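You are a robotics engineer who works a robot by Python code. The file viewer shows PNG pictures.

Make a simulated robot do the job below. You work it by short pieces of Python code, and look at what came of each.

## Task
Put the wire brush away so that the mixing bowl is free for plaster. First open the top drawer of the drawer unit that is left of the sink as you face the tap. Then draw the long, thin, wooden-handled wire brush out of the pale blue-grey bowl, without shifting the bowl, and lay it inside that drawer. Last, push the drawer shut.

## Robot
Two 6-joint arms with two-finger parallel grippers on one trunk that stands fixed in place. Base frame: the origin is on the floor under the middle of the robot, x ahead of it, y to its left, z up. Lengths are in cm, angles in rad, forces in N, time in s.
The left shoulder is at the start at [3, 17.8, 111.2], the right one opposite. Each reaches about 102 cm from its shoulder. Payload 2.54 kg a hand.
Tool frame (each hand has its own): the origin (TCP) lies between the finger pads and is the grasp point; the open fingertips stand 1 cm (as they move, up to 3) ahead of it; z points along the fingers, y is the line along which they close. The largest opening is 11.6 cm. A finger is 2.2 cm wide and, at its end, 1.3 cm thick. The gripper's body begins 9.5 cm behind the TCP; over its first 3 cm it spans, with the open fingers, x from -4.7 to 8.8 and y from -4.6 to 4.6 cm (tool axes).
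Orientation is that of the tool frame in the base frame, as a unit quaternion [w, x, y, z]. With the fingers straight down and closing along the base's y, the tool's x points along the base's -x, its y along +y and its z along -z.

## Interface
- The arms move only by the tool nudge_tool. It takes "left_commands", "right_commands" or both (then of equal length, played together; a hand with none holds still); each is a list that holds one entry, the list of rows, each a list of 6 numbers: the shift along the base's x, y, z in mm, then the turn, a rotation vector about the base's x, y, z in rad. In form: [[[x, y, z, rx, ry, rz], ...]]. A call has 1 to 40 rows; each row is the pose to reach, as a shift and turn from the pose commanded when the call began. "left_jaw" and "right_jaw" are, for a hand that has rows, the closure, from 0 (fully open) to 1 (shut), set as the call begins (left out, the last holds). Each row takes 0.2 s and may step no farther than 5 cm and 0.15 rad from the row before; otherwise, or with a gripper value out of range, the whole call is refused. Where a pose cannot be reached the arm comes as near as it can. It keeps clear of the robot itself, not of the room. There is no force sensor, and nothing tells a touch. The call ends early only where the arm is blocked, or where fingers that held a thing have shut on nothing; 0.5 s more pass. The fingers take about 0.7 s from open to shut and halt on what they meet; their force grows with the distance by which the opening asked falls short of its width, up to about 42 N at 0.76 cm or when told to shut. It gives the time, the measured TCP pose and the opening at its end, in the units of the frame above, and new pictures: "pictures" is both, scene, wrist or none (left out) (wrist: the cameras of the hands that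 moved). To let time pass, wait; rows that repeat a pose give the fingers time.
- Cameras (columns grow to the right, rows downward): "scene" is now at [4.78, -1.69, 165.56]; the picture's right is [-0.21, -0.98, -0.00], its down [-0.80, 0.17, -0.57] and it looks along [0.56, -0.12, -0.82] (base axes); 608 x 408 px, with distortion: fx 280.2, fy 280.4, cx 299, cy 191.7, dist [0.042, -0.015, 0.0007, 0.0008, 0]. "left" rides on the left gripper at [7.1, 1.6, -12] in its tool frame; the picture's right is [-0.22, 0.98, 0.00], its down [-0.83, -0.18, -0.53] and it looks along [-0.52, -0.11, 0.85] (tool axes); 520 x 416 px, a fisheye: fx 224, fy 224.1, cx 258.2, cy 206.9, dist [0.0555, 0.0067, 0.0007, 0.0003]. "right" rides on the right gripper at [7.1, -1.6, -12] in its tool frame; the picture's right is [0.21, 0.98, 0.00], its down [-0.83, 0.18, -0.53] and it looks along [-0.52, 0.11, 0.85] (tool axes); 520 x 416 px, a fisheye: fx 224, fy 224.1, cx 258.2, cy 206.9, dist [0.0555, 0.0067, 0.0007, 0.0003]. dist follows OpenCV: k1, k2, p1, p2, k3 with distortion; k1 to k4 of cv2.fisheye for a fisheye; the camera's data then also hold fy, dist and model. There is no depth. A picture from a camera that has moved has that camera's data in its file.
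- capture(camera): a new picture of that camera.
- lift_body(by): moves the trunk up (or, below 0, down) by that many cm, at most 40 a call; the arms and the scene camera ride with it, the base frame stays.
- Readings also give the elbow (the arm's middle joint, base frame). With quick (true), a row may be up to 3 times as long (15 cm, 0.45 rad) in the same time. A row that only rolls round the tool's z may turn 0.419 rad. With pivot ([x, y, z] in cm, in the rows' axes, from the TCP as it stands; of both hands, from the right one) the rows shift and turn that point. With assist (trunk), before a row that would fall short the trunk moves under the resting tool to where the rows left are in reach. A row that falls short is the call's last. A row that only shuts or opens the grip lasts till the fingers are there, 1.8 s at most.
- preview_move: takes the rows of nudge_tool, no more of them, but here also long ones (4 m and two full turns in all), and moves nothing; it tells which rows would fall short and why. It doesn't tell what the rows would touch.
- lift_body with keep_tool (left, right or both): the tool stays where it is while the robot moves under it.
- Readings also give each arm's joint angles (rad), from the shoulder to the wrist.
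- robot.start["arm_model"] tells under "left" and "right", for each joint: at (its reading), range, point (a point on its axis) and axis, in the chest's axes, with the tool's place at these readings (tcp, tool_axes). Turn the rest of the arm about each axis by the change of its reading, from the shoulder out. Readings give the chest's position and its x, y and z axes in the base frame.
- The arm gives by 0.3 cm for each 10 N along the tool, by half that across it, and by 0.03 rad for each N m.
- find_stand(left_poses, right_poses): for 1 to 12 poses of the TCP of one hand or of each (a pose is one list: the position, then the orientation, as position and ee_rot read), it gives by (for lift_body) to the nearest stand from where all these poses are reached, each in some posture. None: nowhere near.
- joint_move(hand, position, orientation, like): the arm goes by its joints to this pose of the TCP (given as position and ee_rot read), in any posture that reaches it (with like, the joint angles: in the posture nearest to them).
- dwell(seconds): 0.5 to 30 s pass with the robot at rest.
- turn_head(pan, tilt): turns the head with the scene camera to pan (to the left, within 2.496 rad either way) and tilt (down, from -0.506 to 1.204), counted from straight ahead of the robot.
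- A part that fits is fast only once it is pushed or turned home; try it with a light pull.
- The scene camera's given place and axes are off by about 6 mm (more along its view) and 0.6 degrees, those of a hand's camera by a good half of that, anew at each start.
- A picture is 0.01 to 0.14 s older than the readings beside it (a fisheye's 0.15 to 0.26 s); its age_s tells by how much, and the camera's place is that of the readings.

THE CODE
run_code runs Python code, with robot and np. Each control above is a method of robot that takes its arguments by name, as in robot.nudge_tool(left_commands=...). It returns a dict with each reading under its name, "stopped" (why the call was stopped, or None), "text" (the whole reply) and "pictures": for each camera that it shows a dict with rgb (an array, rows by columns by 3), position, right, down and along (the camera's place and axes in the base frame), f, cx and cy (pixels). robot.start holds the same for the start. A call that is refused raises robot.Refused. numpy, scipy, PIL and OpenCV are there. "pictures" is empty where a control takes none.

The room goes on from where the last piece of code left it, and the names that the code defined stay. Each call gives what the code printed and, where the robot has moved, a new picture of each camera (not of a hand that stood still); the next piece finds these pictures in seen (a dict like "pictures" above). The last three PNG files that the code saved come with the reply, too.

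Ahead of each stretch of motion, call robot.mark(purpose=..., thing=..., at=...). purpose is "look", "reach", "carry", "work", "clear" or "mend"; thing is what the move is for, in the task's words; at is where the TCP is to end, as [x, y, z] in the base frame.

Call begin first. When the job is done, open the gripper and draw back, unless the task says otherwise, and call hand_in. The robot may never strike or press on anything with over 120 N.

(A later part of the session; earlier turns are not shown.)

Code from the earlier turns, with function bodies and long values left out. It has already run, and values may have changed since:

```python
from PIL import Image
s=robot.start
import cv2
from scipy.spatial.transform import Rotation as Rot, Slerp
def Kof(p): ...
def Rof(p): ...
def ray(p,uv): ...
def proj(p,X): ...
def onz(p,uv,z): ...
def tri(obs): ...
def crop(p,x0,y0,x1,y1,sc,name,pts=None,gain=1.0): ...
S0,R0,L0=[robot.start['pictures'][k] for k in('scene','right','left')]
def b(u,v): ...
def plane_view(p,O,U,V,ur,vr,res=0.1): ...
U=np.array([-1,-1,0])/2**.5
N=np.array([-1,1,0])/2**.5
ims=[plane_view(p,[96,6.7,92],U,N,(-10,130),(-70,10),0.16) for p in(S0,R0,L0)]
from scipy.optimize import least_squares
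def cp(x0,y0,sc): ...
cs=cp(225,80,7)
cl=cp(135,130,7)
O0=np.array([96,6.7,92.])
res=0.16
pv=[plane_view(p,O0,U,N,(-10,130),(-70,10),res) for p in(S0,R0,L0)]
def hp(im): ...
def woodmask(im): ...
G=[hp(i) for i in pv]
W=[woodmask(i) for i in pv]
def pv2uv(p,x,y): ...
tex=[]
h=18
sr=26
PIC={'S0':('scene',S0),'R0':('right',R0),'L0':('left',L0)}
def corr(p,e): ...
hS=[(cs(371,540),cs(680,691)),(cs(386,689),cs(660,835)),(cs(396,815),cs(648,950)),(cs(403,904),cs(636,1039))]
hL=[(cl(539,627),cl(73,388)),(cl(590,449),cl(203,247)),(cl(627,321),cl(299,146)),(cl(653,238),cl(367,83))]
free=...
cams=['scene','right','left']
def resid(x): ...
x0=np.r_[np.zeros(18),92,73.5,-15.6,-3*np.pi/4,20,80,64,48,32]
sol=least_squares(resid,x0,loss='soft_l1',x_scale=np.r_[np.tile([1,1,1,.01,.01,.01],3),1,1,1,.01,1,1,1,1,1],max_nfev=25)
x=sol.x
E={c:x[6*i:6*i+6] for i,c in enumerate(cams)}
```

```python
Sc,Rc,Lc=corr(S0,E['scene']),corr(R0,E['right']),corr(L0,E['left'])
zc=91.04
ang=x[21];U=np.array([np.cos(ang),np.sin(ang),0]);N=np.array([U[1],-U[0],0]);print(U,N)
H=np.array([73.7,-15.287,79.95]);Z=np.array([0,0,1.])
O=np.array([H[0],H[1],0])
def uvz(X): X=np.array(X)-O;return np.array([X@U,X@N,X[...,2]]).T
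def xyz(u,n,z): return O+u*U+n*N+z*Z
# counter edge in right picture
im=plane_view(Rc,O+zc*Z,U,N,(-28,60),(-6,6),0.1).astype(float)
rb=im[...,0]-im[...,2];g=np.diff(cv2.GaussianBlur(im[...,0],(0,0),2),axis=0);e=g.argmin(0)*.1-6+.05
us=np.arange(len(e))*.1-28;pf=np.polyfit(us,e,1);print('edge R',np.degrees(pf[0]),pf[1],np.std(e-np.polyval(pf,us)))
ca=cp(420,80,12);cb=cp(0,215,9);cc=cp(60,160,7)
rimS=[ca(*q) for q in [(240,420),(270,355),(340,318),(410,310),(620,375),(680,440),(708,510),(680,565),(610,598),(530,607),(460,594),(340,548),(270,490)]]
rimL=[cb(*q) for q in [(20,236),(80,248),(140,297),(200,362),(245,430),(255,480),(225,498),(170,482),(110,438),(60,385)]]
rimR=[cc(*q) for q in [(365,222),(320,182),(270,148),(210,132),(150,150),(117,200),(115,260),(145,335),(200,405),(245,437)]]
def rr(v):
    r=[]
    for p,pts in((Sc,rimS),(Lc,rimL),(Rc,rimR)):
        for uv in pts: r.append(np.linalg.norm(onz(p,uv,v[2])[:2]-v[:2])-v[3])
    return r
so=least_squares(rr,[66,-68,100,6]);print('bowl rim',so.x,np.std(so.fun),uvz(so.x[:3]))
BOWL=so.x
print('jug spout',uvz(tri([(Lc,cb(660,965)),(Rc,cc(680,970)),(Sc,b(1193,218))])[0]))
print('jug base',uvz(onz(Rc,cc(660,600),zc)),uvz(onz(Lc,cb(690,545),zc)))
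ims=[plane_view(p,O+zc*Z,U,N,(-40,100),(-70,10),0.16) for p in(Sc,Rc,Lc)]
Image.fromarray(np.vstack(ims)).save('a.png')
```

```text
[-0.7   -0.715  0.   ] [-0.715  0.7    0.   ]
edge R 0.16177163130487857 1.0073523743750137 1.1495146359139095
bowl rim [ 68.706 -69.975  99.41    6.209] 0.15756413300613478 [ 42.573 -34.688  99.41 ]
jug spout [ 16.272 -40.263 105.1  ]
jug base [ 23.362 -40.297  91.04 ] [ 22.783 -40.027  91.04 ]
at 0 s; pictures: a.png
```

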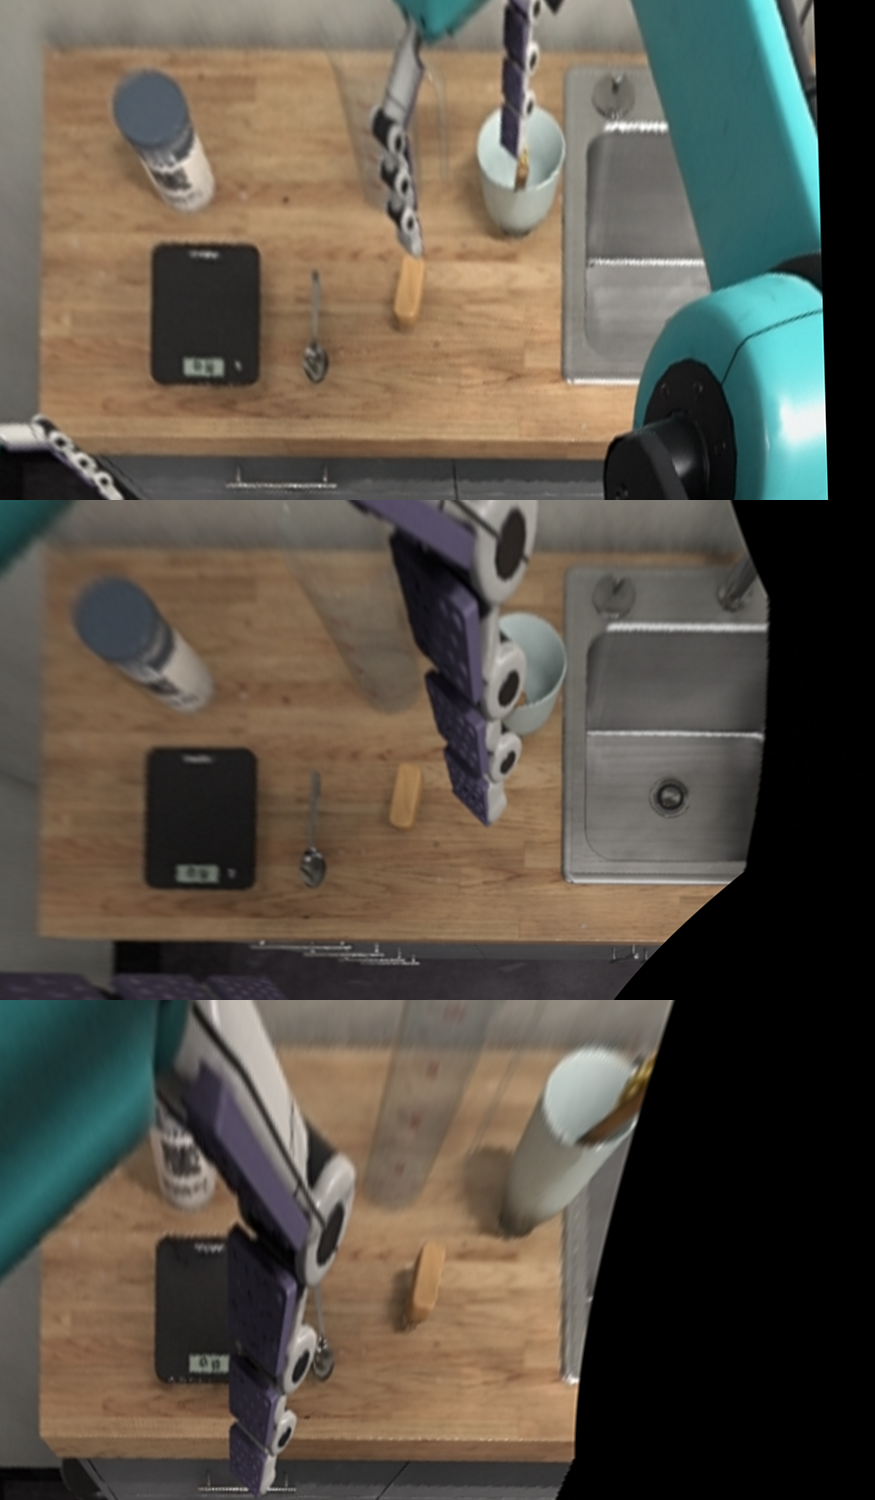

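```python
for nm,p,ur in(('R',Rc,(-30,55)),('L',Lc,(-28,45)),('S',Sc,(-25,50))):
    zz=zc if nm=='R' else zc-4
    im=plane_view(p,O+zz*Z,U,N,ur,(-3,3),0.1).astype(float)
    g=np.diff(cv2.GaussianBlur(im[...,0]-im[...,2],(0,0),2),axis=0);e=g.argmin(0)*.1-3+.05
    us=np.arange(len(e))*.1+ur[0]
    so=least_squares(lambda v:e-v[0]*us-v[1],[0,0.3],loss='cauchy',f_scale=.1);print(nm,np.degrees(so.x[0]),so.x[1],np.median(abs(so.fun)))
ang=np.radians(-134.85);U=np.array([np.cos(ang),np.sin(ang),0]);N=np.array([U[1],-U[0],0])
def q2R(q): return Rot.from_quat([q[1],q[2],q[3],q[0]]).as_matrix()
def R2q(R): q=Rot.from_matrix(R).as_quat();return [float(q[3]),float(q[0]),float(q[1]),float(q[2])]
def Rh(th,psi=0):
    th=np.radians(th);z=-N*np.cos(th)-Z*np.sin(th);xx=U;y=np.cross(z,xx)
    return np.stack([xx,y,z],1)@Rot.from_rotvec([0,np.radians(psi),0]).as_matrix()
def ik(hand,P,R,dz=0):
    sh=np.array([3,17.8 if hand=='left' else -17.8,111.2+dz]);w=np.array(P)+0.5*Z-24.5*R[:,2]-sh
    yaw=np.arctan2(w[1],w[0]);r=np.hypot(w[0],w[1])-10;d=np.hypot(r,w[2]);a,c=35.35,32.64
    if d>a+c: return None
    la=np.arctan2(r,w[2]);q2=la-np.arccos((a*a+d*d-c*c)/(2*a*d));q4=la+np.arccos((c*c+d*d-a*a)/(2*c*d))
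    Rl=Rot.from_rotvec([0,0,-yaw]).as_matrix()@R@np.array([[0,0,-1],[0,1,0],[1,0,0]])
    e=Rot.from_matrix(Rl).as_euler('XYX')
    return np.array([yaw,q2,q4,q4-q2,*e])
print(ik('left',s['left_position'],q2R(s['left_ee_rot'])),ik('right',s['right_position'],q2R(s['right_ee_rot'])))
for th,psi in((20,0),(30,0),(35,0),(40,0),(20,15),(30,10),(30,15),(20,25)):
    R=Rh(th,psi)
    for pl in(25,30):
        r=robot.find_stand(left_poses=[list(map(float,H+N*k))+R2q(R) for k in(0,pl/2,pl)])
        print(th,psi,pl,ik('left',H+N*pl,R,-14),r['text'][:150].replace('\n',' | '))
# finger geometry in the tool frame
def tool_pt(p,rd,hand,uv,xpl):
    R=q2R(rd[hand+'_ee_rot']);o=(p['position']-np.array(rd[hand+'_position']))@R;d=ray(p,uv)@R
    return o+d*(xpl-o[0])/d[0]
print(tool_pt(Lc,s,'left',b(1037,480),1.1),tool_pt(Lc,s,'left',b(1040,565),-1.1),tool_pt(Lc,s,'left',b(524,587),1.1),tool_pt(Lc,s,'left',b(556,652),-1.1))
for uv in((1146,513),(1219,576),(1314,666)): print(tool_pt(Lc,s,'left',b(*uv),1.1))
```

```text
R 0.617420756948259 0.43819702794562737 0.04611987460548597
L 0.5141726892102458 -0.09413705190483519 0.033906959377664095
S 0.5329061233777044 -0.14026231263212435 0.03672510068058196
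[-0.14   0.323  1.653  1.33  -0.     1.573 -0.14 ] [-0.438  0.152  1.482  1.33   0.     1.571 -0.438]
20 0 25 [ 0.021  0.815  3.113  2.298 -1.103  0.861 -0.318] by: None
20 0 30 [ 0.129  0.817  3.215  2.398 -1.139  0.958 -0.259] by: None
30 0 25 [-0.013  0.674  2.961  2.287 -0.878  0.9   -0.476] by: None
30 0 30 [ 0.088  0.656  3.051  2.395 -0.924  0.979 -0.399] by: None
35 0 25 [-0.034  0.616  2.883  2.267 -0.772  0.928 -0.553] by: None
35 0 30 [ 0.063  0.587  2.966  2.379 -0.819  0.997 -0.47 ] by: None
40 0 25 [-0.056  0.567  2.806  2.239 -0.67   0.961 -0.626] by: None
40 0 30 [ 0.036  0.527  2.883  2.355 -0.716  1.02  -0.541] by: None
20 15 25 [ 0.113  0.843  2.971  2.127 -1.208  1.197 -0.232] by: None
20 15 30 [ 0.213  0.83   3.052  2.222 -1.22   1.291 -0.195] by: None
30 10 25 [ 0.056  0.707  2.885  2.179 -0.99   1.114 -0.382] by: None
30 10 30 [ 0.154  0.682  2.964  2.281 -1.013  1.196 -0.324] by: None
30 15 25 [ 0.081  0.731  2.847  2.117 -1.03   1.217 -0.353] by: None
30 15 30 [ 0.176  0.704  2.922  2.218 -1.046  1.299 -0.303] by: None
20 25 25 [ 0.144  0.887  2.876  1.989 -1.251  1.397 -0.21 ] by: None
20 25 30 [ 0.237  0.867  2.95   2.084 -1.254  1.485 -0.181] by: None
[1.1   6.419 0.991] [-1.1    6.447  1.045] [ 1.1   -5.534  0.766] [-1.1   -5.742  1.242]
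[ 1.1    7.866 -1.391]
[ 1.1    7.951 -3.946]
[ 1.1    8.024 -6.486]
at 0 s; pictures: scene
```

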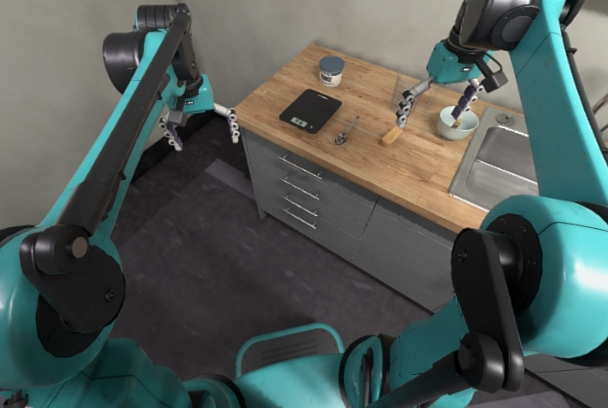

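```python
ang=np.radians(-134.95);U=np.array([np.cos(ang),np.sin(ang),0]);N=np.array([U[1],-U[0],0])
def pose(P,R): return list(map(float,P))+R2q(R)
FL=np.diag([-1,-1,1.])
for hand in('left','right'):
  for th,psi in((0,0),(20,0),(35,0),(45,0),(30,20)):
    R=Rh(th,psi);o=[]
    for pl in(0,10,15,20,25,30,35):
        r=robot.find_stand(**{hand+'_poses':[pose(H+N*pl,R)]})
        by=r.get('by');k=ik(hand,H+N*pl,R,by if by is not None else -15)
        o.append((pl,by,None if k is None else np.round(k[1:4],2).tolist()))
    print(hand,th,psi,o)
print(r.keys(), r['text'])
```

```text
left 0 0 [(0, -10.0, [1.29, 2.78, 1.48]), (10, None, [1.09, 2.96, 1.87]), (15, None, [1.07, 3.08, 2.01]), (20, None, [1.07, 3.2, 2.12]), (25, None, [1.09, 3.31, 2.23]), (30, None, [1.11, 3.43, 2.31]), (35, None, [1.15, 3.53, 2.38])]
left 20 0 [(0, 0.0, [1.35, 2.75, 1.4]), (10, -10.0, [1.0, 2.88, 1.88]), (15, None, [0.82, 2.88, 2.06]), (20, None, [0.79, 2.98, 2.19]), (25, None, [0.78, 3.08, 2.31]), (30, None, [0.78, 3.18, 2.41]), (35, None, [0.79, 3.27, 2.49])]
left 35 0 [(0, 0.0, [1.24, 2.62, 1.39]), (10, 0.0, [1.14, 2.87, 1.73]), (15, -10.0, [0.82, 2.81, 1.98]), (20, -10.0, [0.78, 2.9, 2.12]), (25, None, [0.58, 2.85, 2.27]), (30, None, [0.55, 2.93, 2.38]), (35, None, [0.52, 3.0, 2.48])]
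left 45 0 [(0, -10.0, [0.97, 2.37, 1.39]), (10, 0.0, [1.07, 2.76, 1.69]), (15, 0.0, [1.03, 2.88, 1.84]), (20, -10.0, [0.7, 2.77, 2.06]), (25, -10.0, [0.66, 2.86, 2.2]), (30, None, [0.44, 2.76, 2.32]), (35, None, [0.4, 2.82, 2.43])]
left 30 20 [(0, -10.0, [1.13, 2.41, 1.28]), (10, 0.0, [1.25, 2.76, 1.51]), (15, 0.0, [1.22, 2.87, 1.65]), (20, -10.0, [0.91, 2.82, 1.91]), (25, -10.0, [0.88, 2.9, 2.02]), (30, None, [0.7, 2.85, 2.15]), (35, None, [0.68, 2.91, 2.24])]
right 0 0 [(0, -10.0, [1.31, 2.74, 1.43]), (10, -10.0, [1.27, 2.84, 1.57]), (15, -10.0, [1.26, 2.87, 1.61]), (20, -10.0, [1.26, 2.89, 1.63]), (25, -10.0, [1.26, 2.89, 1.63]), (30, -10.0, [1.26, 2.88, 1.62]), (35, -10.0, [1.27, 2.86, 1.59])]
right 20 0 [(0, 0.0, [1.36, 2.73, 1.38]), (10, 0.0, [1.32, 2.84, 1.52]), (15, 0.0, [1.31, 2.88, 1.57]), (20, 0.0, [1.3, 2.9, 1.59]), (25, 0.0, [1.3, 2.91, 1.6]), (30, 0.0, [1.3, 2.9, 1.59]), (35, 0.0, [1.31, 2.88, 1.57])]
right 35 0 [(0, 0.0, [1.23, 2.64, 1.42]), (10, 0.0, [1.18, 2.76, 1.58]), (15, 0.0, [1.16, 2.8, 1.64]), (20, 0.0, [1.15, 2.83, 1.68]), (25, 0.0, [1.15, 2.84, 1.7]), (30, 0.0, [1.15, 2.85, 1.7]), (35, 0.0, [1.15, 2.83, 1.68])]
right 45 0 [(0, 0.0, [1.17, 2.57, 1.4]), (10, 0.0, [1.1, 2.69, 1.59]), (15, 0.0, [1.08, 2.74, 1.65]), (20, 0.0, [1.07, 2.77, 1.7]), (25, 0.0, [1.06, 2.79, 1.73]), (30, 0.0, [1.06, 2.8, 1.74]), (35, 0.0, [1.06, 2.8, 1.74])]
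right 30 20 [(0, -10.0, [1.19, 2.33, 1.14]), (10, -10.0, [1.11, 2.44, 1.32]), (15, -10.0, [1.09, 2.47, 1.38]), (20, -10.0, [1.07, 2.5, 1.42]), (25, -10.0, [1.07, 2.51, 1.44]), (30, -10.0, [1.06, 2.51, 1.45]), (35, -10.0, [1.07, 2.5, 1.43])]
dict_keys(['stopped', 'text', 'by', 'pictures']) by: -10.0
at 0 s; pictures: scene
```

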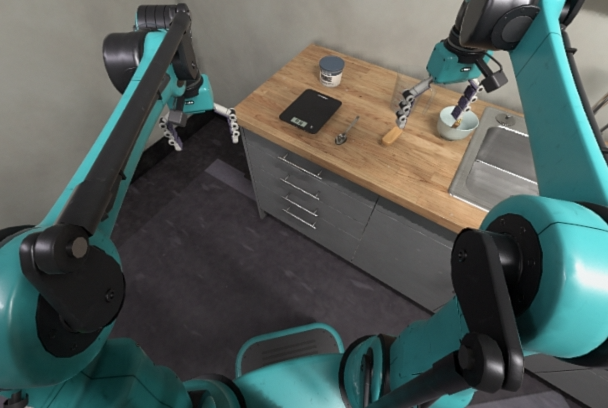

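```python
from scipy.interpolate import CubicSpline
CMD={h:(np.array(s[h+'_position']),q2R(s[h+'_ee_rot'])) for h in('left','right')}
def rows_of(hand,poses,start=None):
    P0,Rs=start or CMD[hand]
    return [[float(v) for v in np.r_[(np.array(P)-P0)*10,Rot.from_matrix(R@Rs.T).as_rotvec()]] for P,R in poses]
def ease(n,a=0.3):
    t=np.linspace(0,1,2001);v=np.minimum(1,np.minimum(t,1-t)/a+0.05);c=np.cumsum(v);c=(c-c[0])/(c[-1]-c[0])
    return np.interp(np.arange(1,n+1)/n,t,c)
def bez(pts,t):
    p=[np.array(q,float) for q in pts]
    while len(p)>1: p=[p[i]*(1-t)+p[i+1]*t for i in range(len(p)-1)]
    return p[0]
def path(A,B,n,via=(),a=0.3):
    sl=Slerp([0,1],Rot.from_matrix([A[1],B[1]]))
    return [(bez([A[0],*via,B[0]],t),sl(min(t,1)).as_matrix()) for t in ease(n,a)]
def steps(A,ps):
    q=[A]+ps
    return max(np.linalg.norm(q[i+1][0]-q[i][0]) for i in range(len(ps))),max(Rot.from_matrix(q[i+1][1]@q[i][1].T).magnitude() for i in range(len(ps)))
for th,psi,u0 in((35,0,-2),(30,12,-2),(30,15,-2),(28,18,-2)):
    R=Rh(th,psi);G0=H+u0*U-1.8*R[:,2]+15*Z
    ps=[(G0-8*R[:,2],R),(G0,R)]+[(G0+N*k,R) for k in(10,20,24,26,28,30,32)]
    r=robot.preview_move(left_commands=[rows_of('left',ps)]);print(th,psi,r['text'],ik('left',G0+28*N,R))
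```

```text
35 0 every row is in reach [ 0.09   0.526  2.848  2.322 -0.831  1.017 -0.447]
30 12 every row is in reach [ 0.189  0.646  2.835  2.189 -1.032  1.261 -0.3  ]
30 15 every row is in reach [ 0.201  0.665  2.811  2.147 -1.049  1.322 -0.289]
28 18 every row is in reach [ 0.22   0.706  2.814  2.108 -1.099  1.38  -0.26 ]
at 0 s; pictures: scene
```

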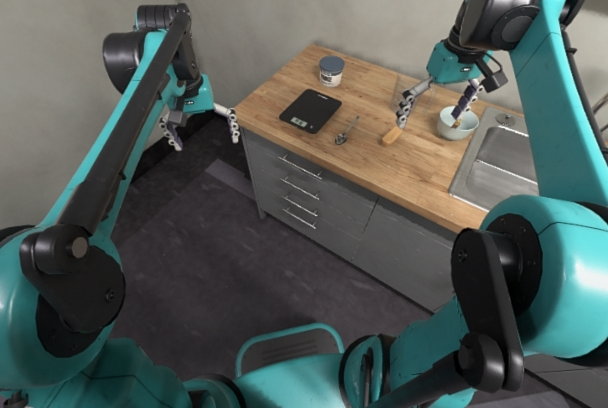

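```python
RL=Rh(28,12);HG=H-1.5*U
pre=HG-9*RL[:,2]
print(pre,uvz(pre),ik('left',HG-1.8*RL[:,2]+28*N,RL,-14))
robot.mark(purpose='reach',thing='handle of the top drawer',at=[float(v) for v in HG-1.8*RL[:,2]])
r=robot.lift_body(by=-14);print(r['text'])
CMD={h:(np.array(r[h+'_position']),q2R(r[h+'_ee_rot'])) for h in('left','right')}
rd1=r
S1,R1,L1=[robot.capture(camera=c)['pictures'][c] for c in('scene','right','left')]
def go(hand,ps,jaw=None,pictures='both',**kw):
    a={hand+'_commands':[rows_of(hand,ps)]}
    if jaw is not None: a[hand+'_jaw']=float(jaw)
    if pictures: a['pictures']=pictures
    r=robot.nudge_tool(**a,**kw)
    CMD[hand]=(np.array(ps[-1][0]),ps[-1][1])
    print('stopped',r['stopped'],'t',r['clock'],'pos',r[hand+'_position'],'uvz',uvz(r[hand+'_position']),'err',np.array(r[hand+'_position'])-ps[-1][0],'rot err',Rot.from_matrix(q2R(r[hand+'_ee_rot'])@ps[-1][1].T).as_rotvec(),'w',r[hand+'_grip_width'],'q',r[hand+'_joint angles'],'chest',r.get('chest position'))
    return r
ps=path(CMD['left'],(pre,RL),16,via=[pre-6*RL[:,2]],a=0.25)
print(steps(CMD['left'],ps));pv_=robot.preview_move(left_commands=[rows_of('left',ps)]);print(pv_['text'])
if 'every row is in reach' in pv_['text']:
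    rd2=go('left',ps,jaw=1-4.0/11.6);print(rd2['text'])
    S2,L2=rd2['pictures']['scene'],rd2['pictures']['left']
    crop(L2,60,20,460,380,3,'a.png',gain=1.3);crop(S2,200,20,560,260,4,'b.png');crop(R1,20,140,220,340,5,'c.png',gain=1.3)
```

```text
[70.581 -7.41  84.083] [-3.371  7.773 84.083] [ 0.191  0.7    2.903  2.204 -1.066  1.253 -0.281]
clock: 2.4
left_position: [56.16, 10.4, 103.29]
left_ee_rot: [-0.001, 0.0, 1.0, 0.001]
left_grip_width: 11.59
left_joint angles: [-0.14, 0.312, 0.0, 1.656, 0.0, 1.571, 0.138]
left_elbow: [14.27, 16.25, 130.74]
right_position: [46.18, -38.05, 109.98]
right_ee_rot: [0.0, 0.0, 1.0, 0.001]
right_grip_width: 11.6
right_joint angles: [0.44, 0.141, 0.0, 1.491, 0.0, 1.571, -0.438]
right_elbow: [7.42, -19.94, 132.35]
trunk travel left (down, up): [-1.9, 52.1]
chest position: [0.28, -0.03, 97.07]
chest axes: [[1.0, 0.0, -0.0025], [0.0, 1.0, 0.0007], [0.0025, -0.0007, 1.0]]
head pan, tilt: [-0.211, 0.963]
(np.float64(3.2477806352510776), 0.10185554323057845)
every row is in reach
stopped None t 6.7 pos [70.6, -7.46, 84.08] uvz [-3.349  7.724 84.08 ] err [ 0.019 -0.05  -0.003] rot err [-0.002 -0.001  0.006] w 3.98 q [-0.117, 0.822, 0.0, 2.471, 0.993, 0.984, 0.454] chest [0.31, -0.05, 97.06]
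clock: 6.7
left_position: [70.6, -7.46, 84.08]
left_ee_rot: [0.115, -0.279, 0.807, -0.508]
left_grip_width: 3.98
left_joint angles: [-0.117, 0.822, 0.0, 2.471, 0.993, 0.984, 0.454]
left_elbow: [28.99, 14.97, 121.18]
right_position: [46.32, -38.01, 110.04]
right_ee_rot: [0.0, 0.0, 1.0, 0.001]
right_grip_width: 11.6
right_joint angles: [0.438, 0.141, 0.0, 1.491, 0.002, 1.571, -0.438]
right_elbow: [7.42, -19.94, 132.35]
left joints allow a turn about the tool's z of: [3.316, -2.443]
trunk travel left (down, up): [-1.9, 52.1]
chest position: [0.31, -0.05, 97.06]
chest axes: [[1.0, 0.0, -0.0029], [0.0, 1.0, 0.0008], [0.0029, -0.0008, 1.0]]
head pan, tilt: [-0.211, 0.963]
at 7 s; pictures: scene, right, left, a.png, b.png, c.png
```

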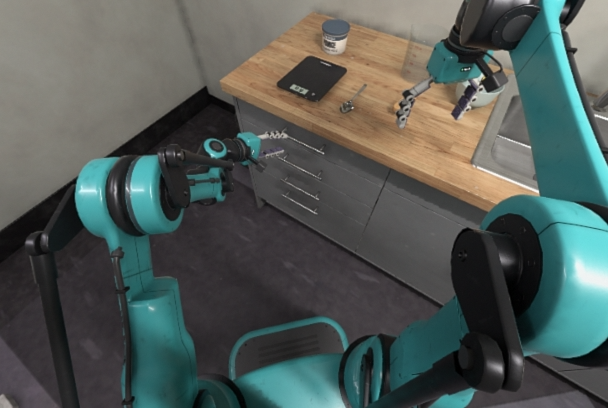

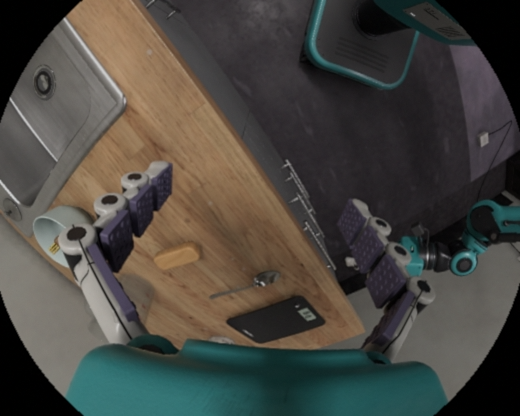

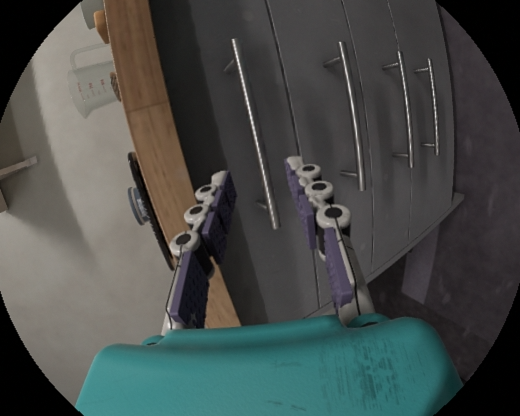

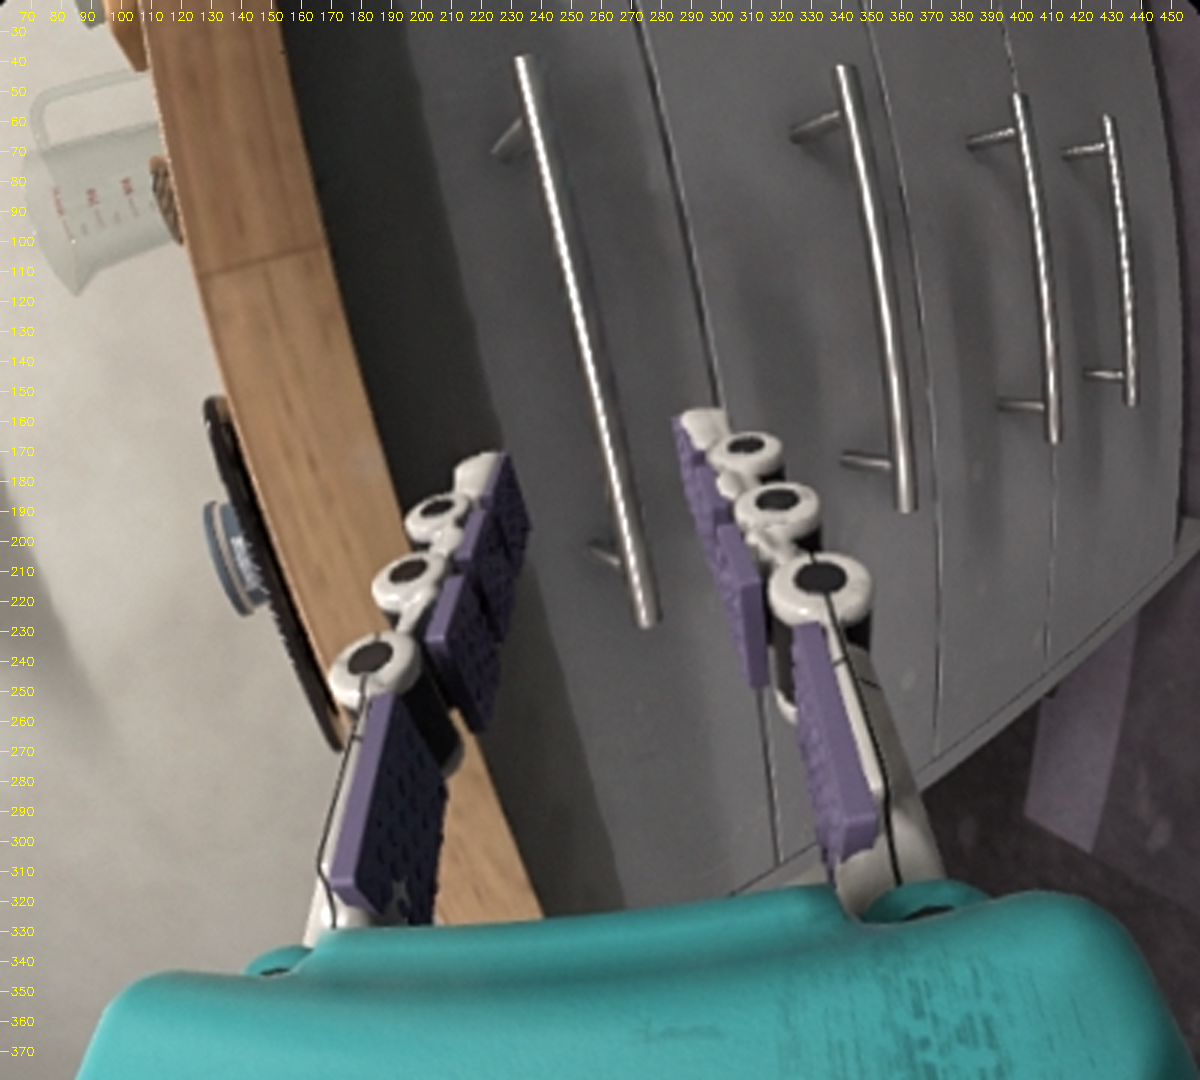

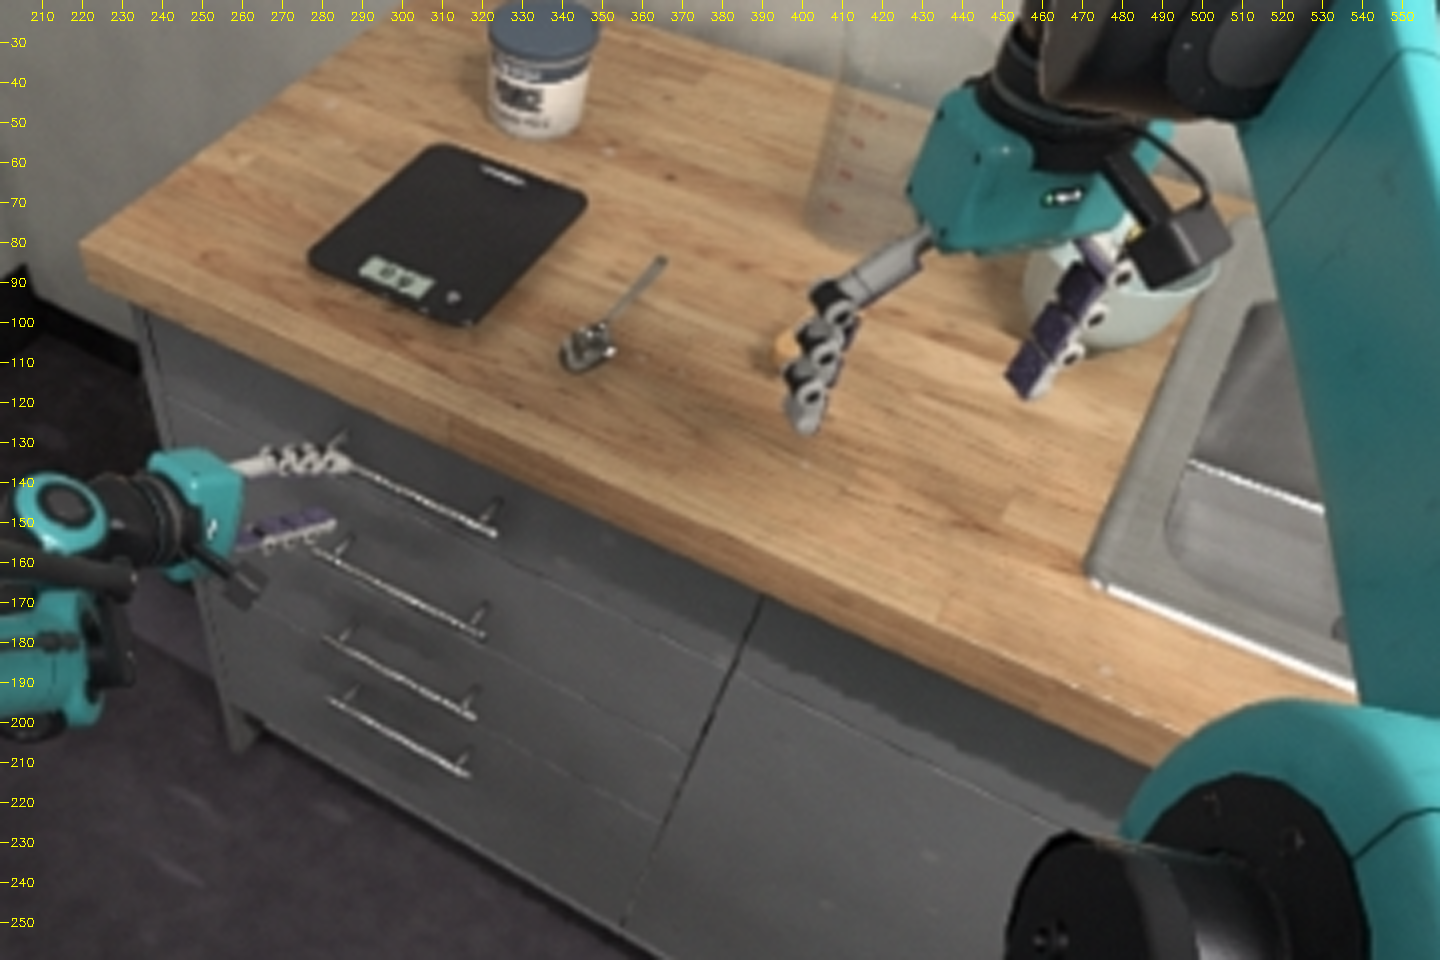

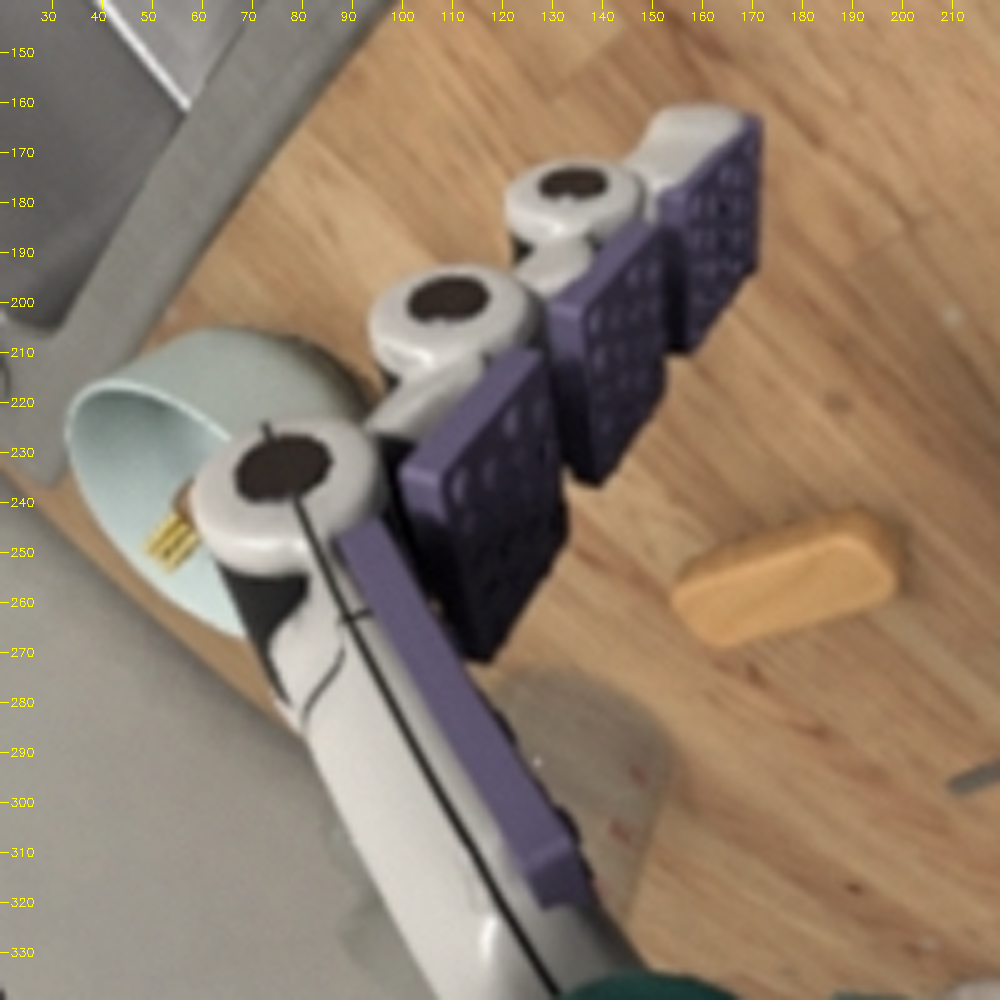

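```python
R2=seen['right']
c2=cp(60,20,3);cs2=cp(200,20,4)
hL2=[(c2(649,626),c2(524,57)),(c2(906,511),c2(846,66)),(c2(1054,442),c2(1020,94)),(c2(1132,405),c2(1109,115))]
PIC['L2']=('left',L2);PIC['S2']=('scene',S2);PIC['R2']=('right',R2)
hS2=[(None,cs2(497,535)),(None,cs2(487,636)),(cs2(324,636),cs2(477,718)),(cs2(328,699),cs2(470,776))]
free[0]+= [('S2',cs2(396,276))];free[1]+=[('S2',cs2(503,175))];free[2]+=[('S2',cs2(453,296))]
tex[-1]+=[('S2',cs2(78,243))]
def resid2(x):
    r=list(resid(x))
    Pl=corr(L2,x[12:18]);Ps=corr(S2,x[:6])
    zc,hx,hy,ang,hl=x[18:23];hz=x[23:27];u=np.array([np.cos(ang),np.sin(ang),0])
    for i in range(4):
        for j,sg in enumerate((-1,1)):
            X=np.array([hx,hy,hz[i]])+sg*hl/2*u
            r+=list((proj(Pl,X)-hL2[i][j])/.8)
            if hS2[i][j] is not None: r+=list((proj(Ps,X)-hS2[i][j])/.6)
    return np.array(r)
sol=least_squares(resid2,x,loss='soft_l1',x_scale=np.r_[np.tile([1,1,1,.01,.01,.01],3),1,1,1,.01,1,1,1,1,1],max_nfev=15)
x2=sol.x;print(x2[:18].reshape(3,6));print(x2[18:],np.degrees(x2[21]));print(np.sqrt(np.mean(sol.fun**2)),sol.fun[-28:])
E={c:x2[6*i:6*i+6] for i,c in enumerate(cams)}
H2=np.array([x2[19],x2[20],x2[23]]);print('handle',uvz(H2))
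L2c=corr(L2,E['left'])
print('post feet',uvz(onz(L2c,c2(795,135),x2[24])),uvz(onz(L2c,c2(845,459),x2[24])),uvz(onz(L2c,c2(971,143),x2[25])),uvz(onz(L2c,c2(1001,404),x2[25])))
print('tips',tool_pt(L2c,rd2,'left',c2(676,416),1.1),tool_pt(L2c,rd2,'left',c2(510,453),1.1),tool_pt(L2c,rd2,'left',c2(531,525),-1.1))
for uv in((745,445),(777,499),(820,576),(437,508),(407,571),(370,657)): print(tool_pt(L2c,rd2,'left',c2(*uv),1.1))
print('handle in tool',(H2-1.5*U-np.array(rd2['left_position']))@q2R(rd2['left_ee_rot']))
```

```text
[[-0.621  0.058  0.741 -0.004 -0.002 -0.008]
 [-0.123 -0.348  0.12   0.003 -0.002  0.003]
 [-0.143  0.064 -0.044 -0.002 -0.     0.001]]
[ 90.85   73.662 -15.544  -2.353  20.178  79.73   65.363  50.983  38.597] -134.81033547756545
0.39787668549356214 [-0.067 -0.521  0.07  -0.105  0.197 -0.063  0.647  0.331 -1.242 -0.223 -0.465  0.388  0.416  0.655 -1.161 -0.345 -0.738  0.109 -0.141  0.261  0.443
  0.533 -0.545 -0.783 -0.288  0.423  0.044  0.405]
handle [ 0.209 -0.155 79.73 ]
post feet [ 8.205 -3.976 65.363] [-7.767 -4.054 65.363] [ 8.247 -3.892 50.983] [-7.755 -3.928 50.983]
tips [1.1   2.25  3.471] [ 1.1   -2.004  3.303] [-1.1   -2.065  3.443]
[1.1   3.498 0.968]
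[ 1.1    3.581 -1.628]
[ 1.1    3.651 -4.185]
[ 1.1   -3.464  0.946]
[ 1.1   -3.538 -1.638]
[ 1.1   -3.568 -4.207]
handle in tool [0.185 0.164 9.229]
at 7 s; pictures: none, as the robot has not moved
```

```python
zc=90.85
HG=H2-1.5*U;GL=HG-1.65*RL[:,2]
robot.mark(purpose='reach',thing='handle of the top drawer',at=[float(v) for v in GL])
r=go('left',path(CMD['left'],(GL,RL),6),jaw=1-2.8/11.6,pictures=None)
rd3=go('left',[(GL,RL)],jaw=1.0)
S3,L3=rd3['pictures']['scene'],rd3['pictures']['left']
crop(L3,160,80,360,280,5,'a.png',gain=1.4);crop(S3,240,100,360,190,8,'b.png')
print(robot.preview_move(left_commands=[rows_of('left',[(GL+N*k,RL) for k in(5,10,15,20,24,26,27,28,29,30)])])['text'])
```

```text
stopped None t 8.4 pos [73.81, -13.4, 80.61] uvz [-1.413  1.255 80.61 ] err [-0.145 -0.167  0.123] rot err [-0.001 -0.002  0.004] w 2.75 q [-0.208, 0.976, 0.0, 2.436, 0.955, 0.909, 0.518] chest [0.33, -0.07, 97.06]
stopped None t 9.1 pos [73.8, -13.37, 80.57] uvz [-1.427  1.284 80.57 ] err [-0.155 -0.137  0.083] rot err [0.001 0.001 0.003] w 1.16 q [-0.208, 0.976, 0.0, 2.436, 0.953, 0.911, 0.518] chest [0.29, 0.06, 96.99]
left hand would fall short: row 8, 9, 10 (row 8: joint 3 at its end (1 is at the shoulder); short by 0.8 cm and 0.0 rad; no clear posture reaches the last pose from here; it does with the tool turned by [-0.087, 0.087, -0.227] rad about the base axes; with assist the robot looks for a place from which the rows are in reach)
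at 9 s; pictures: scene, left, a.png, b.png
```

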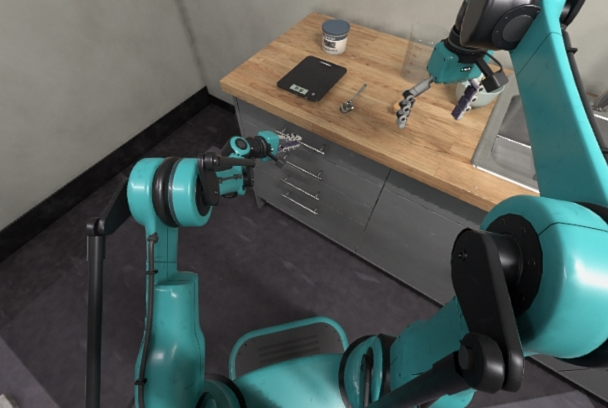

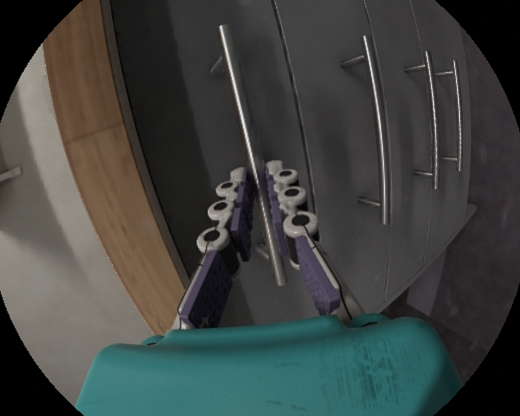

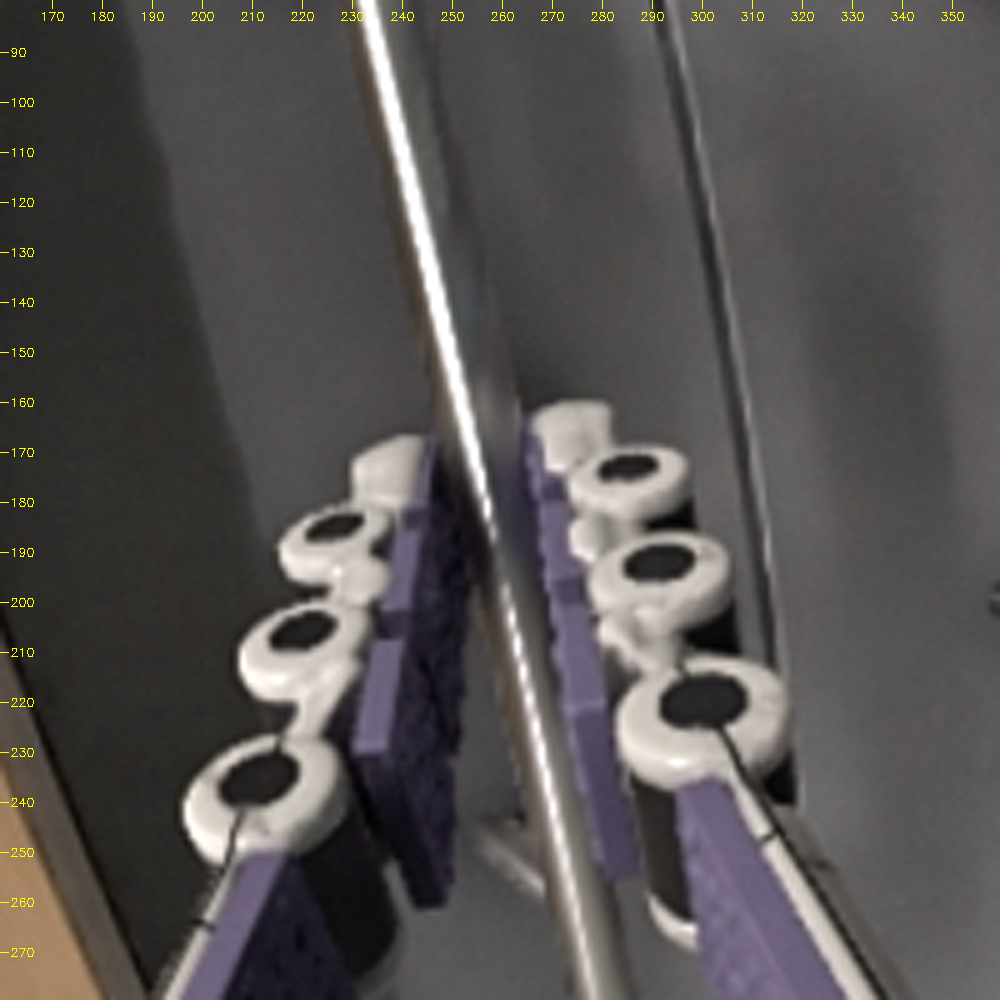

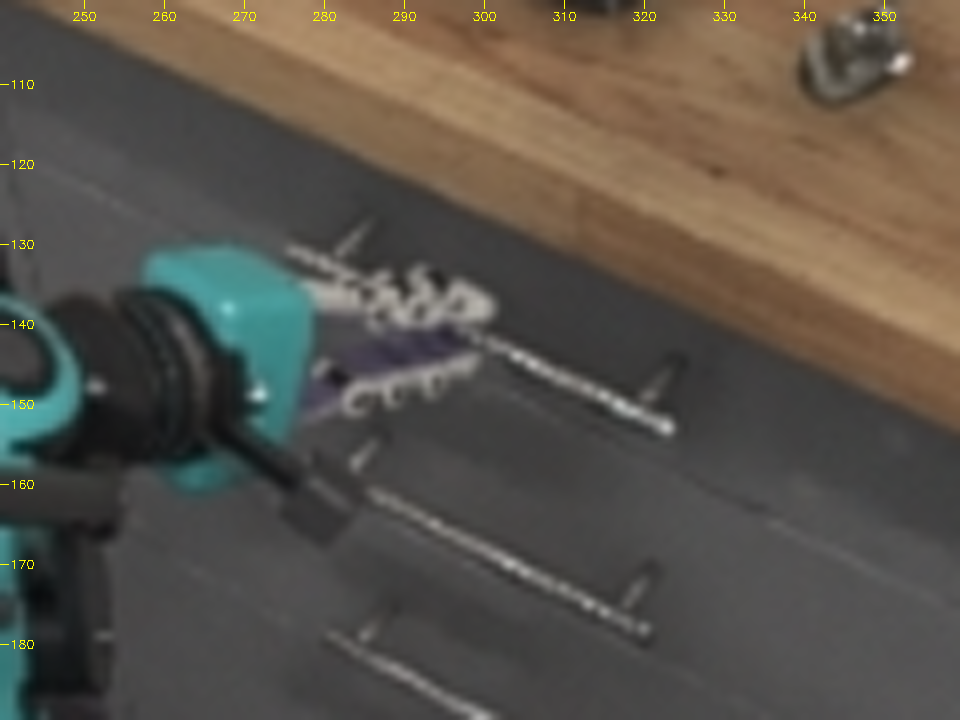

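```python
ang=np.radians(-134.9);U=np.array([np.cos(ang),np.sin(ang),0]);N=np.array([U[1],-U[0],0])
PULL=26.
robot.mark(purpose='work',thing='top drawer',at=[float(v) for v in GL+N*PULL])
ps=path(CMD['left'],(GL+N*PULL,RL),16,a=0.35);print(steps(CMD['left'],ps))
rd4=go('left',ps)
S4,L4=rd4['pictures']['scene'],rd4['pictures']['left'];R4=robot.capture(camera='right')['pictures']['right']
crop(S4,130,60,430,280,4,'a.png',gain=1.2);crop(R4,160,40,520,380,3,'b.png',gain=1.3)
```

```text
(np.float64(2.3752969121140244), 1.2526225105303587e-17)
stopped None t 12.8 pos [55.46, 5.09, 80.48] uvz [-1.559 27.304 80.48 ] err [-0.079 -0.03  -0.007] rot err [-0.003 -0.001 -0.002] w 1.16 q [0.145, 0.724, 0.0, 2.899, 1.065, 1.211, 0.3] chest [0.29, -0.13, 97.05]
at 13 s; pictures: scene, left, a.png, b.png
```

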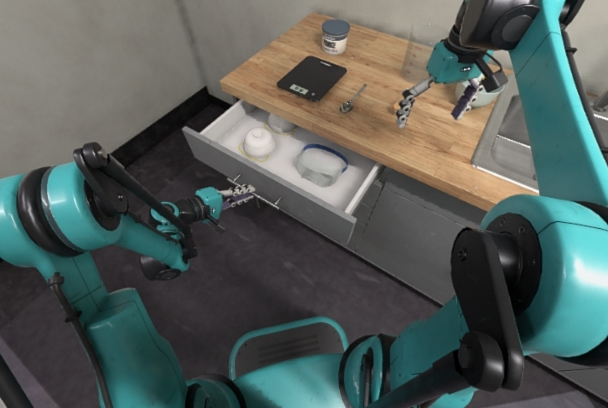

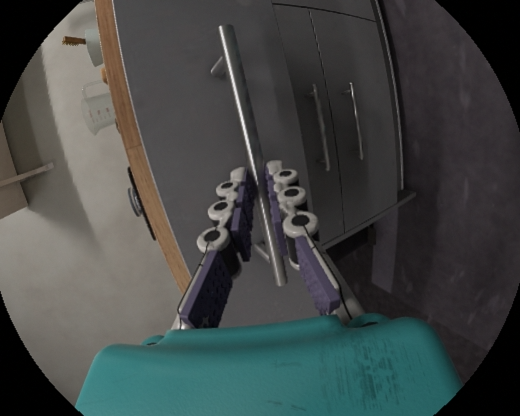

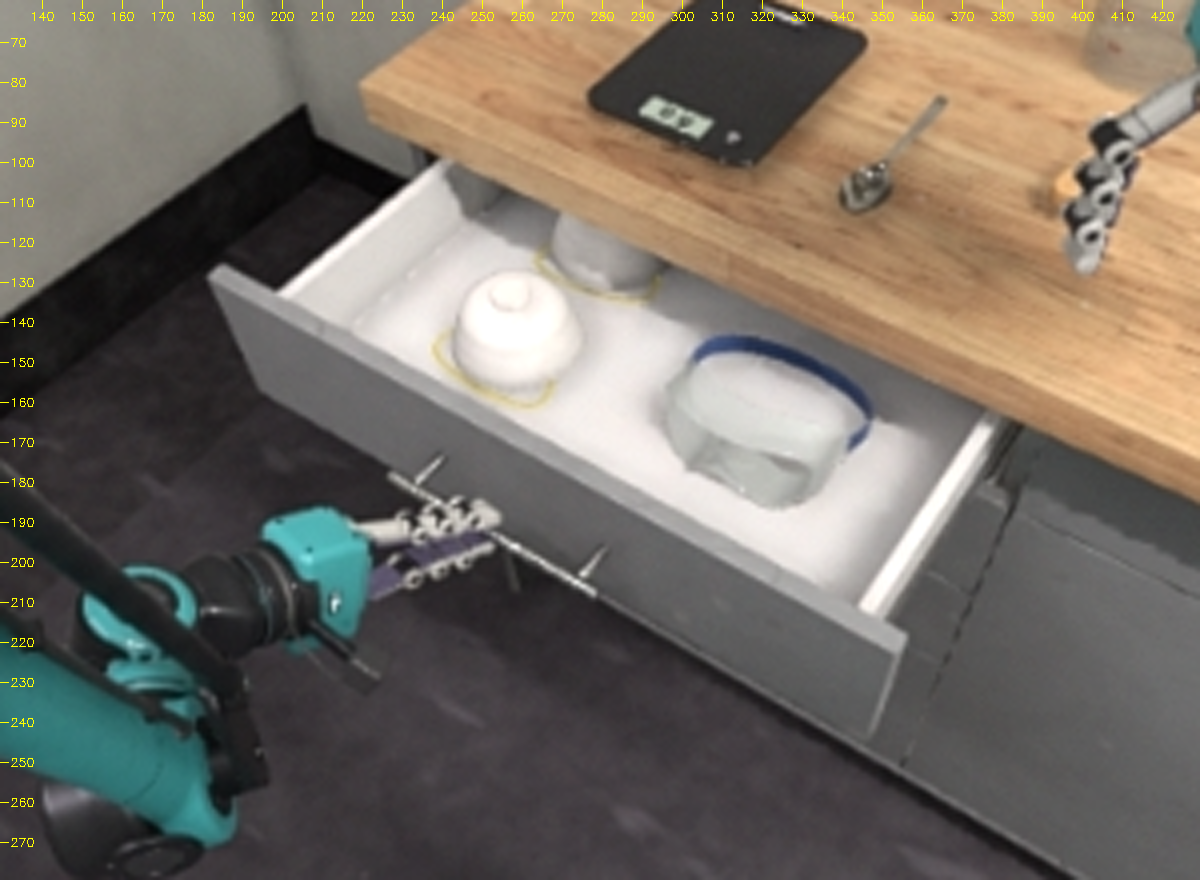

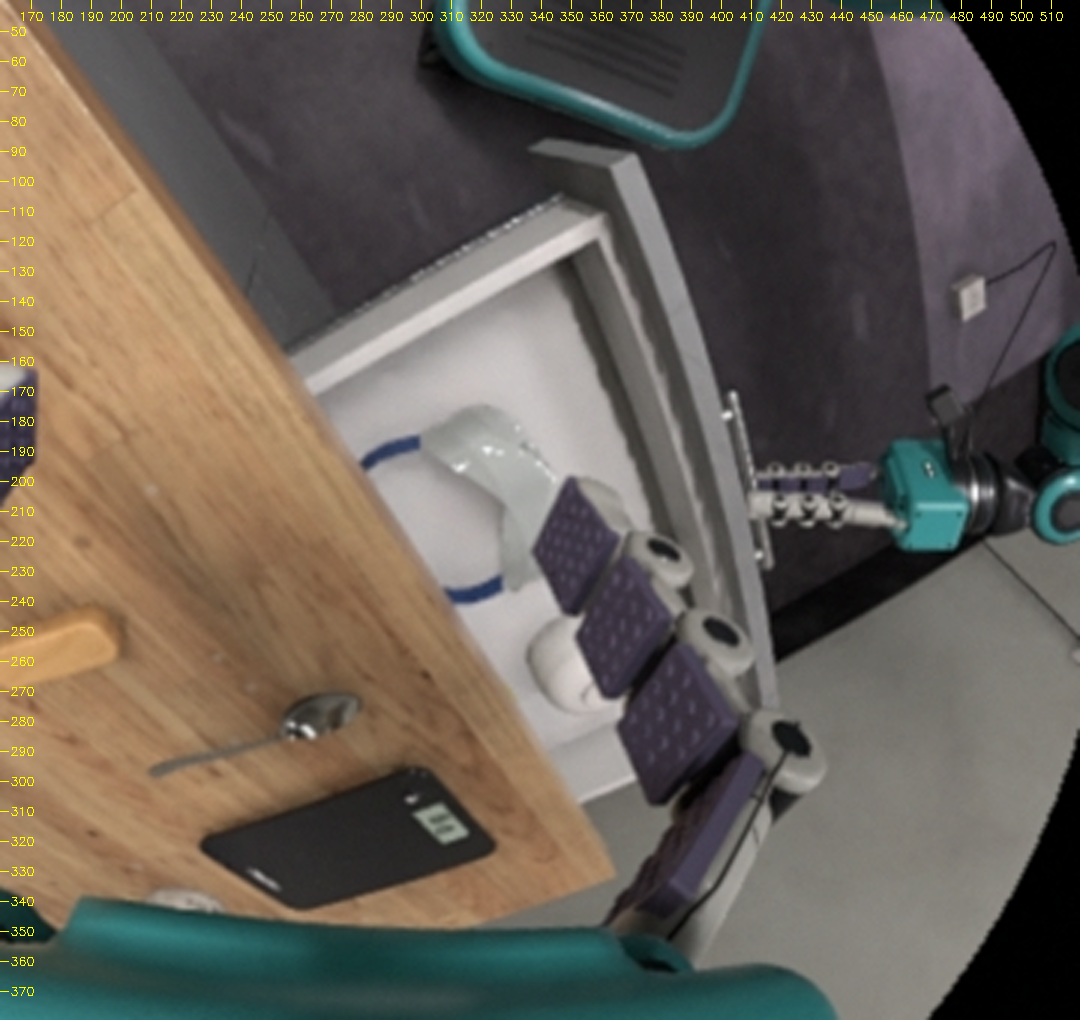

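```python
S4c,R4c,L4c=corr(S4,E['scene']),corr(R4,E['right']),corr(L4,E['left'])
Sc,Rc,Lc=corr(S0,E['scene']),corr(R0,E['right']),corr(L0,E['left'])
c4s=cp(130,60,4);c4r=cp(160,40,3)
def onpl(p,uv,ax,val):
    d=ray(p,uv);return p['position']+d*(val-(p['position']-O)@ax)/(d@ax)
def T(*obs):
    X,e=tri(obs);return uvz(X),e
print('front top R',T((S4c,c4s(897,652)),(R4c,c4r(637,154))),T((S4c,c4s(907,633)),(R4c,c4r(611,168))))
print('front bottom R',T((S4c,c4s(878,722)),(R4c,c4r(530,148))))
print('side top front',T((S4c,c4s(861,606)),(R4c,c4r(580,252))))
print('strap R',T((S4c,c4s(850,447)),(R4c,c4r(418,443))),'strap L',T((S4c,c4s(694,358)),(R4c,c4r(500,585))))
print('inner top corner',uvz(onz(R4c,c4r(567,258),82)),uvz(onz(R4c,c4r(567,258),83)),uvz(onz(R4c,c4r(308,393),83)))
for zz in(74,75,76): print('floor',zz,uvz(onz(S4c,c4s(414,272),zz)),uvz(onz(R4c,c4r(552,755),zz)),uvz(onz(R4c,c4r(610,425),zz)))
for zz in(82,83,84): print('side top',zz,uvz(onz(S4c,c4s(284,293),zz)),uvz(onz(R4c,c4r(585,797),zz)),uvz(onz(S4c,c4s(861,606),zz)))
def grid(im,ur,vr,res,st=5):
    im=im.copy()
    for u in range(int(np.ceil(ur[0]/st))*st,int(ur[1]),st):
        X=int((u-ur[0])/res);cv2.putText(im,str(u),(X-8,14),0,.4,(255,0,0),1)
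        for v in range(int(np.ceil(vr[0]/st))*st,int(vr[1]),st):
            Y=int((v-vr[0])/res);cv2.circle(im,(X,Y),1,(255,0,0),-1);cv2.putText(im,str(v),(2,Y+4),0,.4,(255,0,0),1)
    return im
ur,vr=(-32,32),(-12,26)
Image.fromarray(np.vstack([grid(plane_view(p,O+75*Z,U,N,ur,vr,.065),ur,vr,.065) for p in(S4c,R4c)])).save('a.png')
crop(L4,50,10,130,90,12,'b.png',gain=1.5)
```

```text
front top R (array([31.582, 21.963, 86.706]), [array([0.1, 0.1]), array([0.1, 0.3])]) (array([31.512, 20.305, 86.604]), [array([0.2, 0.2]), array([0.1, 0.4])])
front bottom R (array([31.711, 20.369, 73.183]), [array([0.3, 0.3]), array([0.2, 0.5])])
side top front (array([27.136, 17.831, 82.943]), [array([-0.6, -0.7]), array([-0.4, -1.4])])
strap R (array([18.891,  2.83 , 79.195]), [array([-0.2, -0.3]), array([-0.1, -0.5])]) strap L (array([ 3.785,  2.644, 80.208]), [array([0.2, 0.6]), array([0. , 0.8])])
inner top corner [26.562 17.129 82.   ] [26.945 16.878 83.   ] [27.658 -1.012 83.   ]
floor 74 [-28.517   3.11   74.   ] [-31.283  -2.535  74.   ] [ 8.694 17.085 74.   ]
floor 75 [-27.648   3.829  75.   ] [-29.756  -2.333  75.   ] [ 9.385 16.877 75.   ]
floor 76 [-26.779   4.549  76.   ] [-28.229  -2.131  76.   ] [10.077 16.668 76.   ]
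side top 82 [-29.137  17.036  82.   ] [-29.953  -0.265  82.   ] [27.244 17.379 82.   ]
side top 83 [-28.158  17.637  83.   ] [-28.153  -0.08   83.   ] [27.405 17.975 83.   ]
side top 84 [-27.179  18.238  84.   ] [-26.352   0.106  84.   ] [27.566 18.571 84.   ]
at 13 s; pictures: a.png, b.png
```

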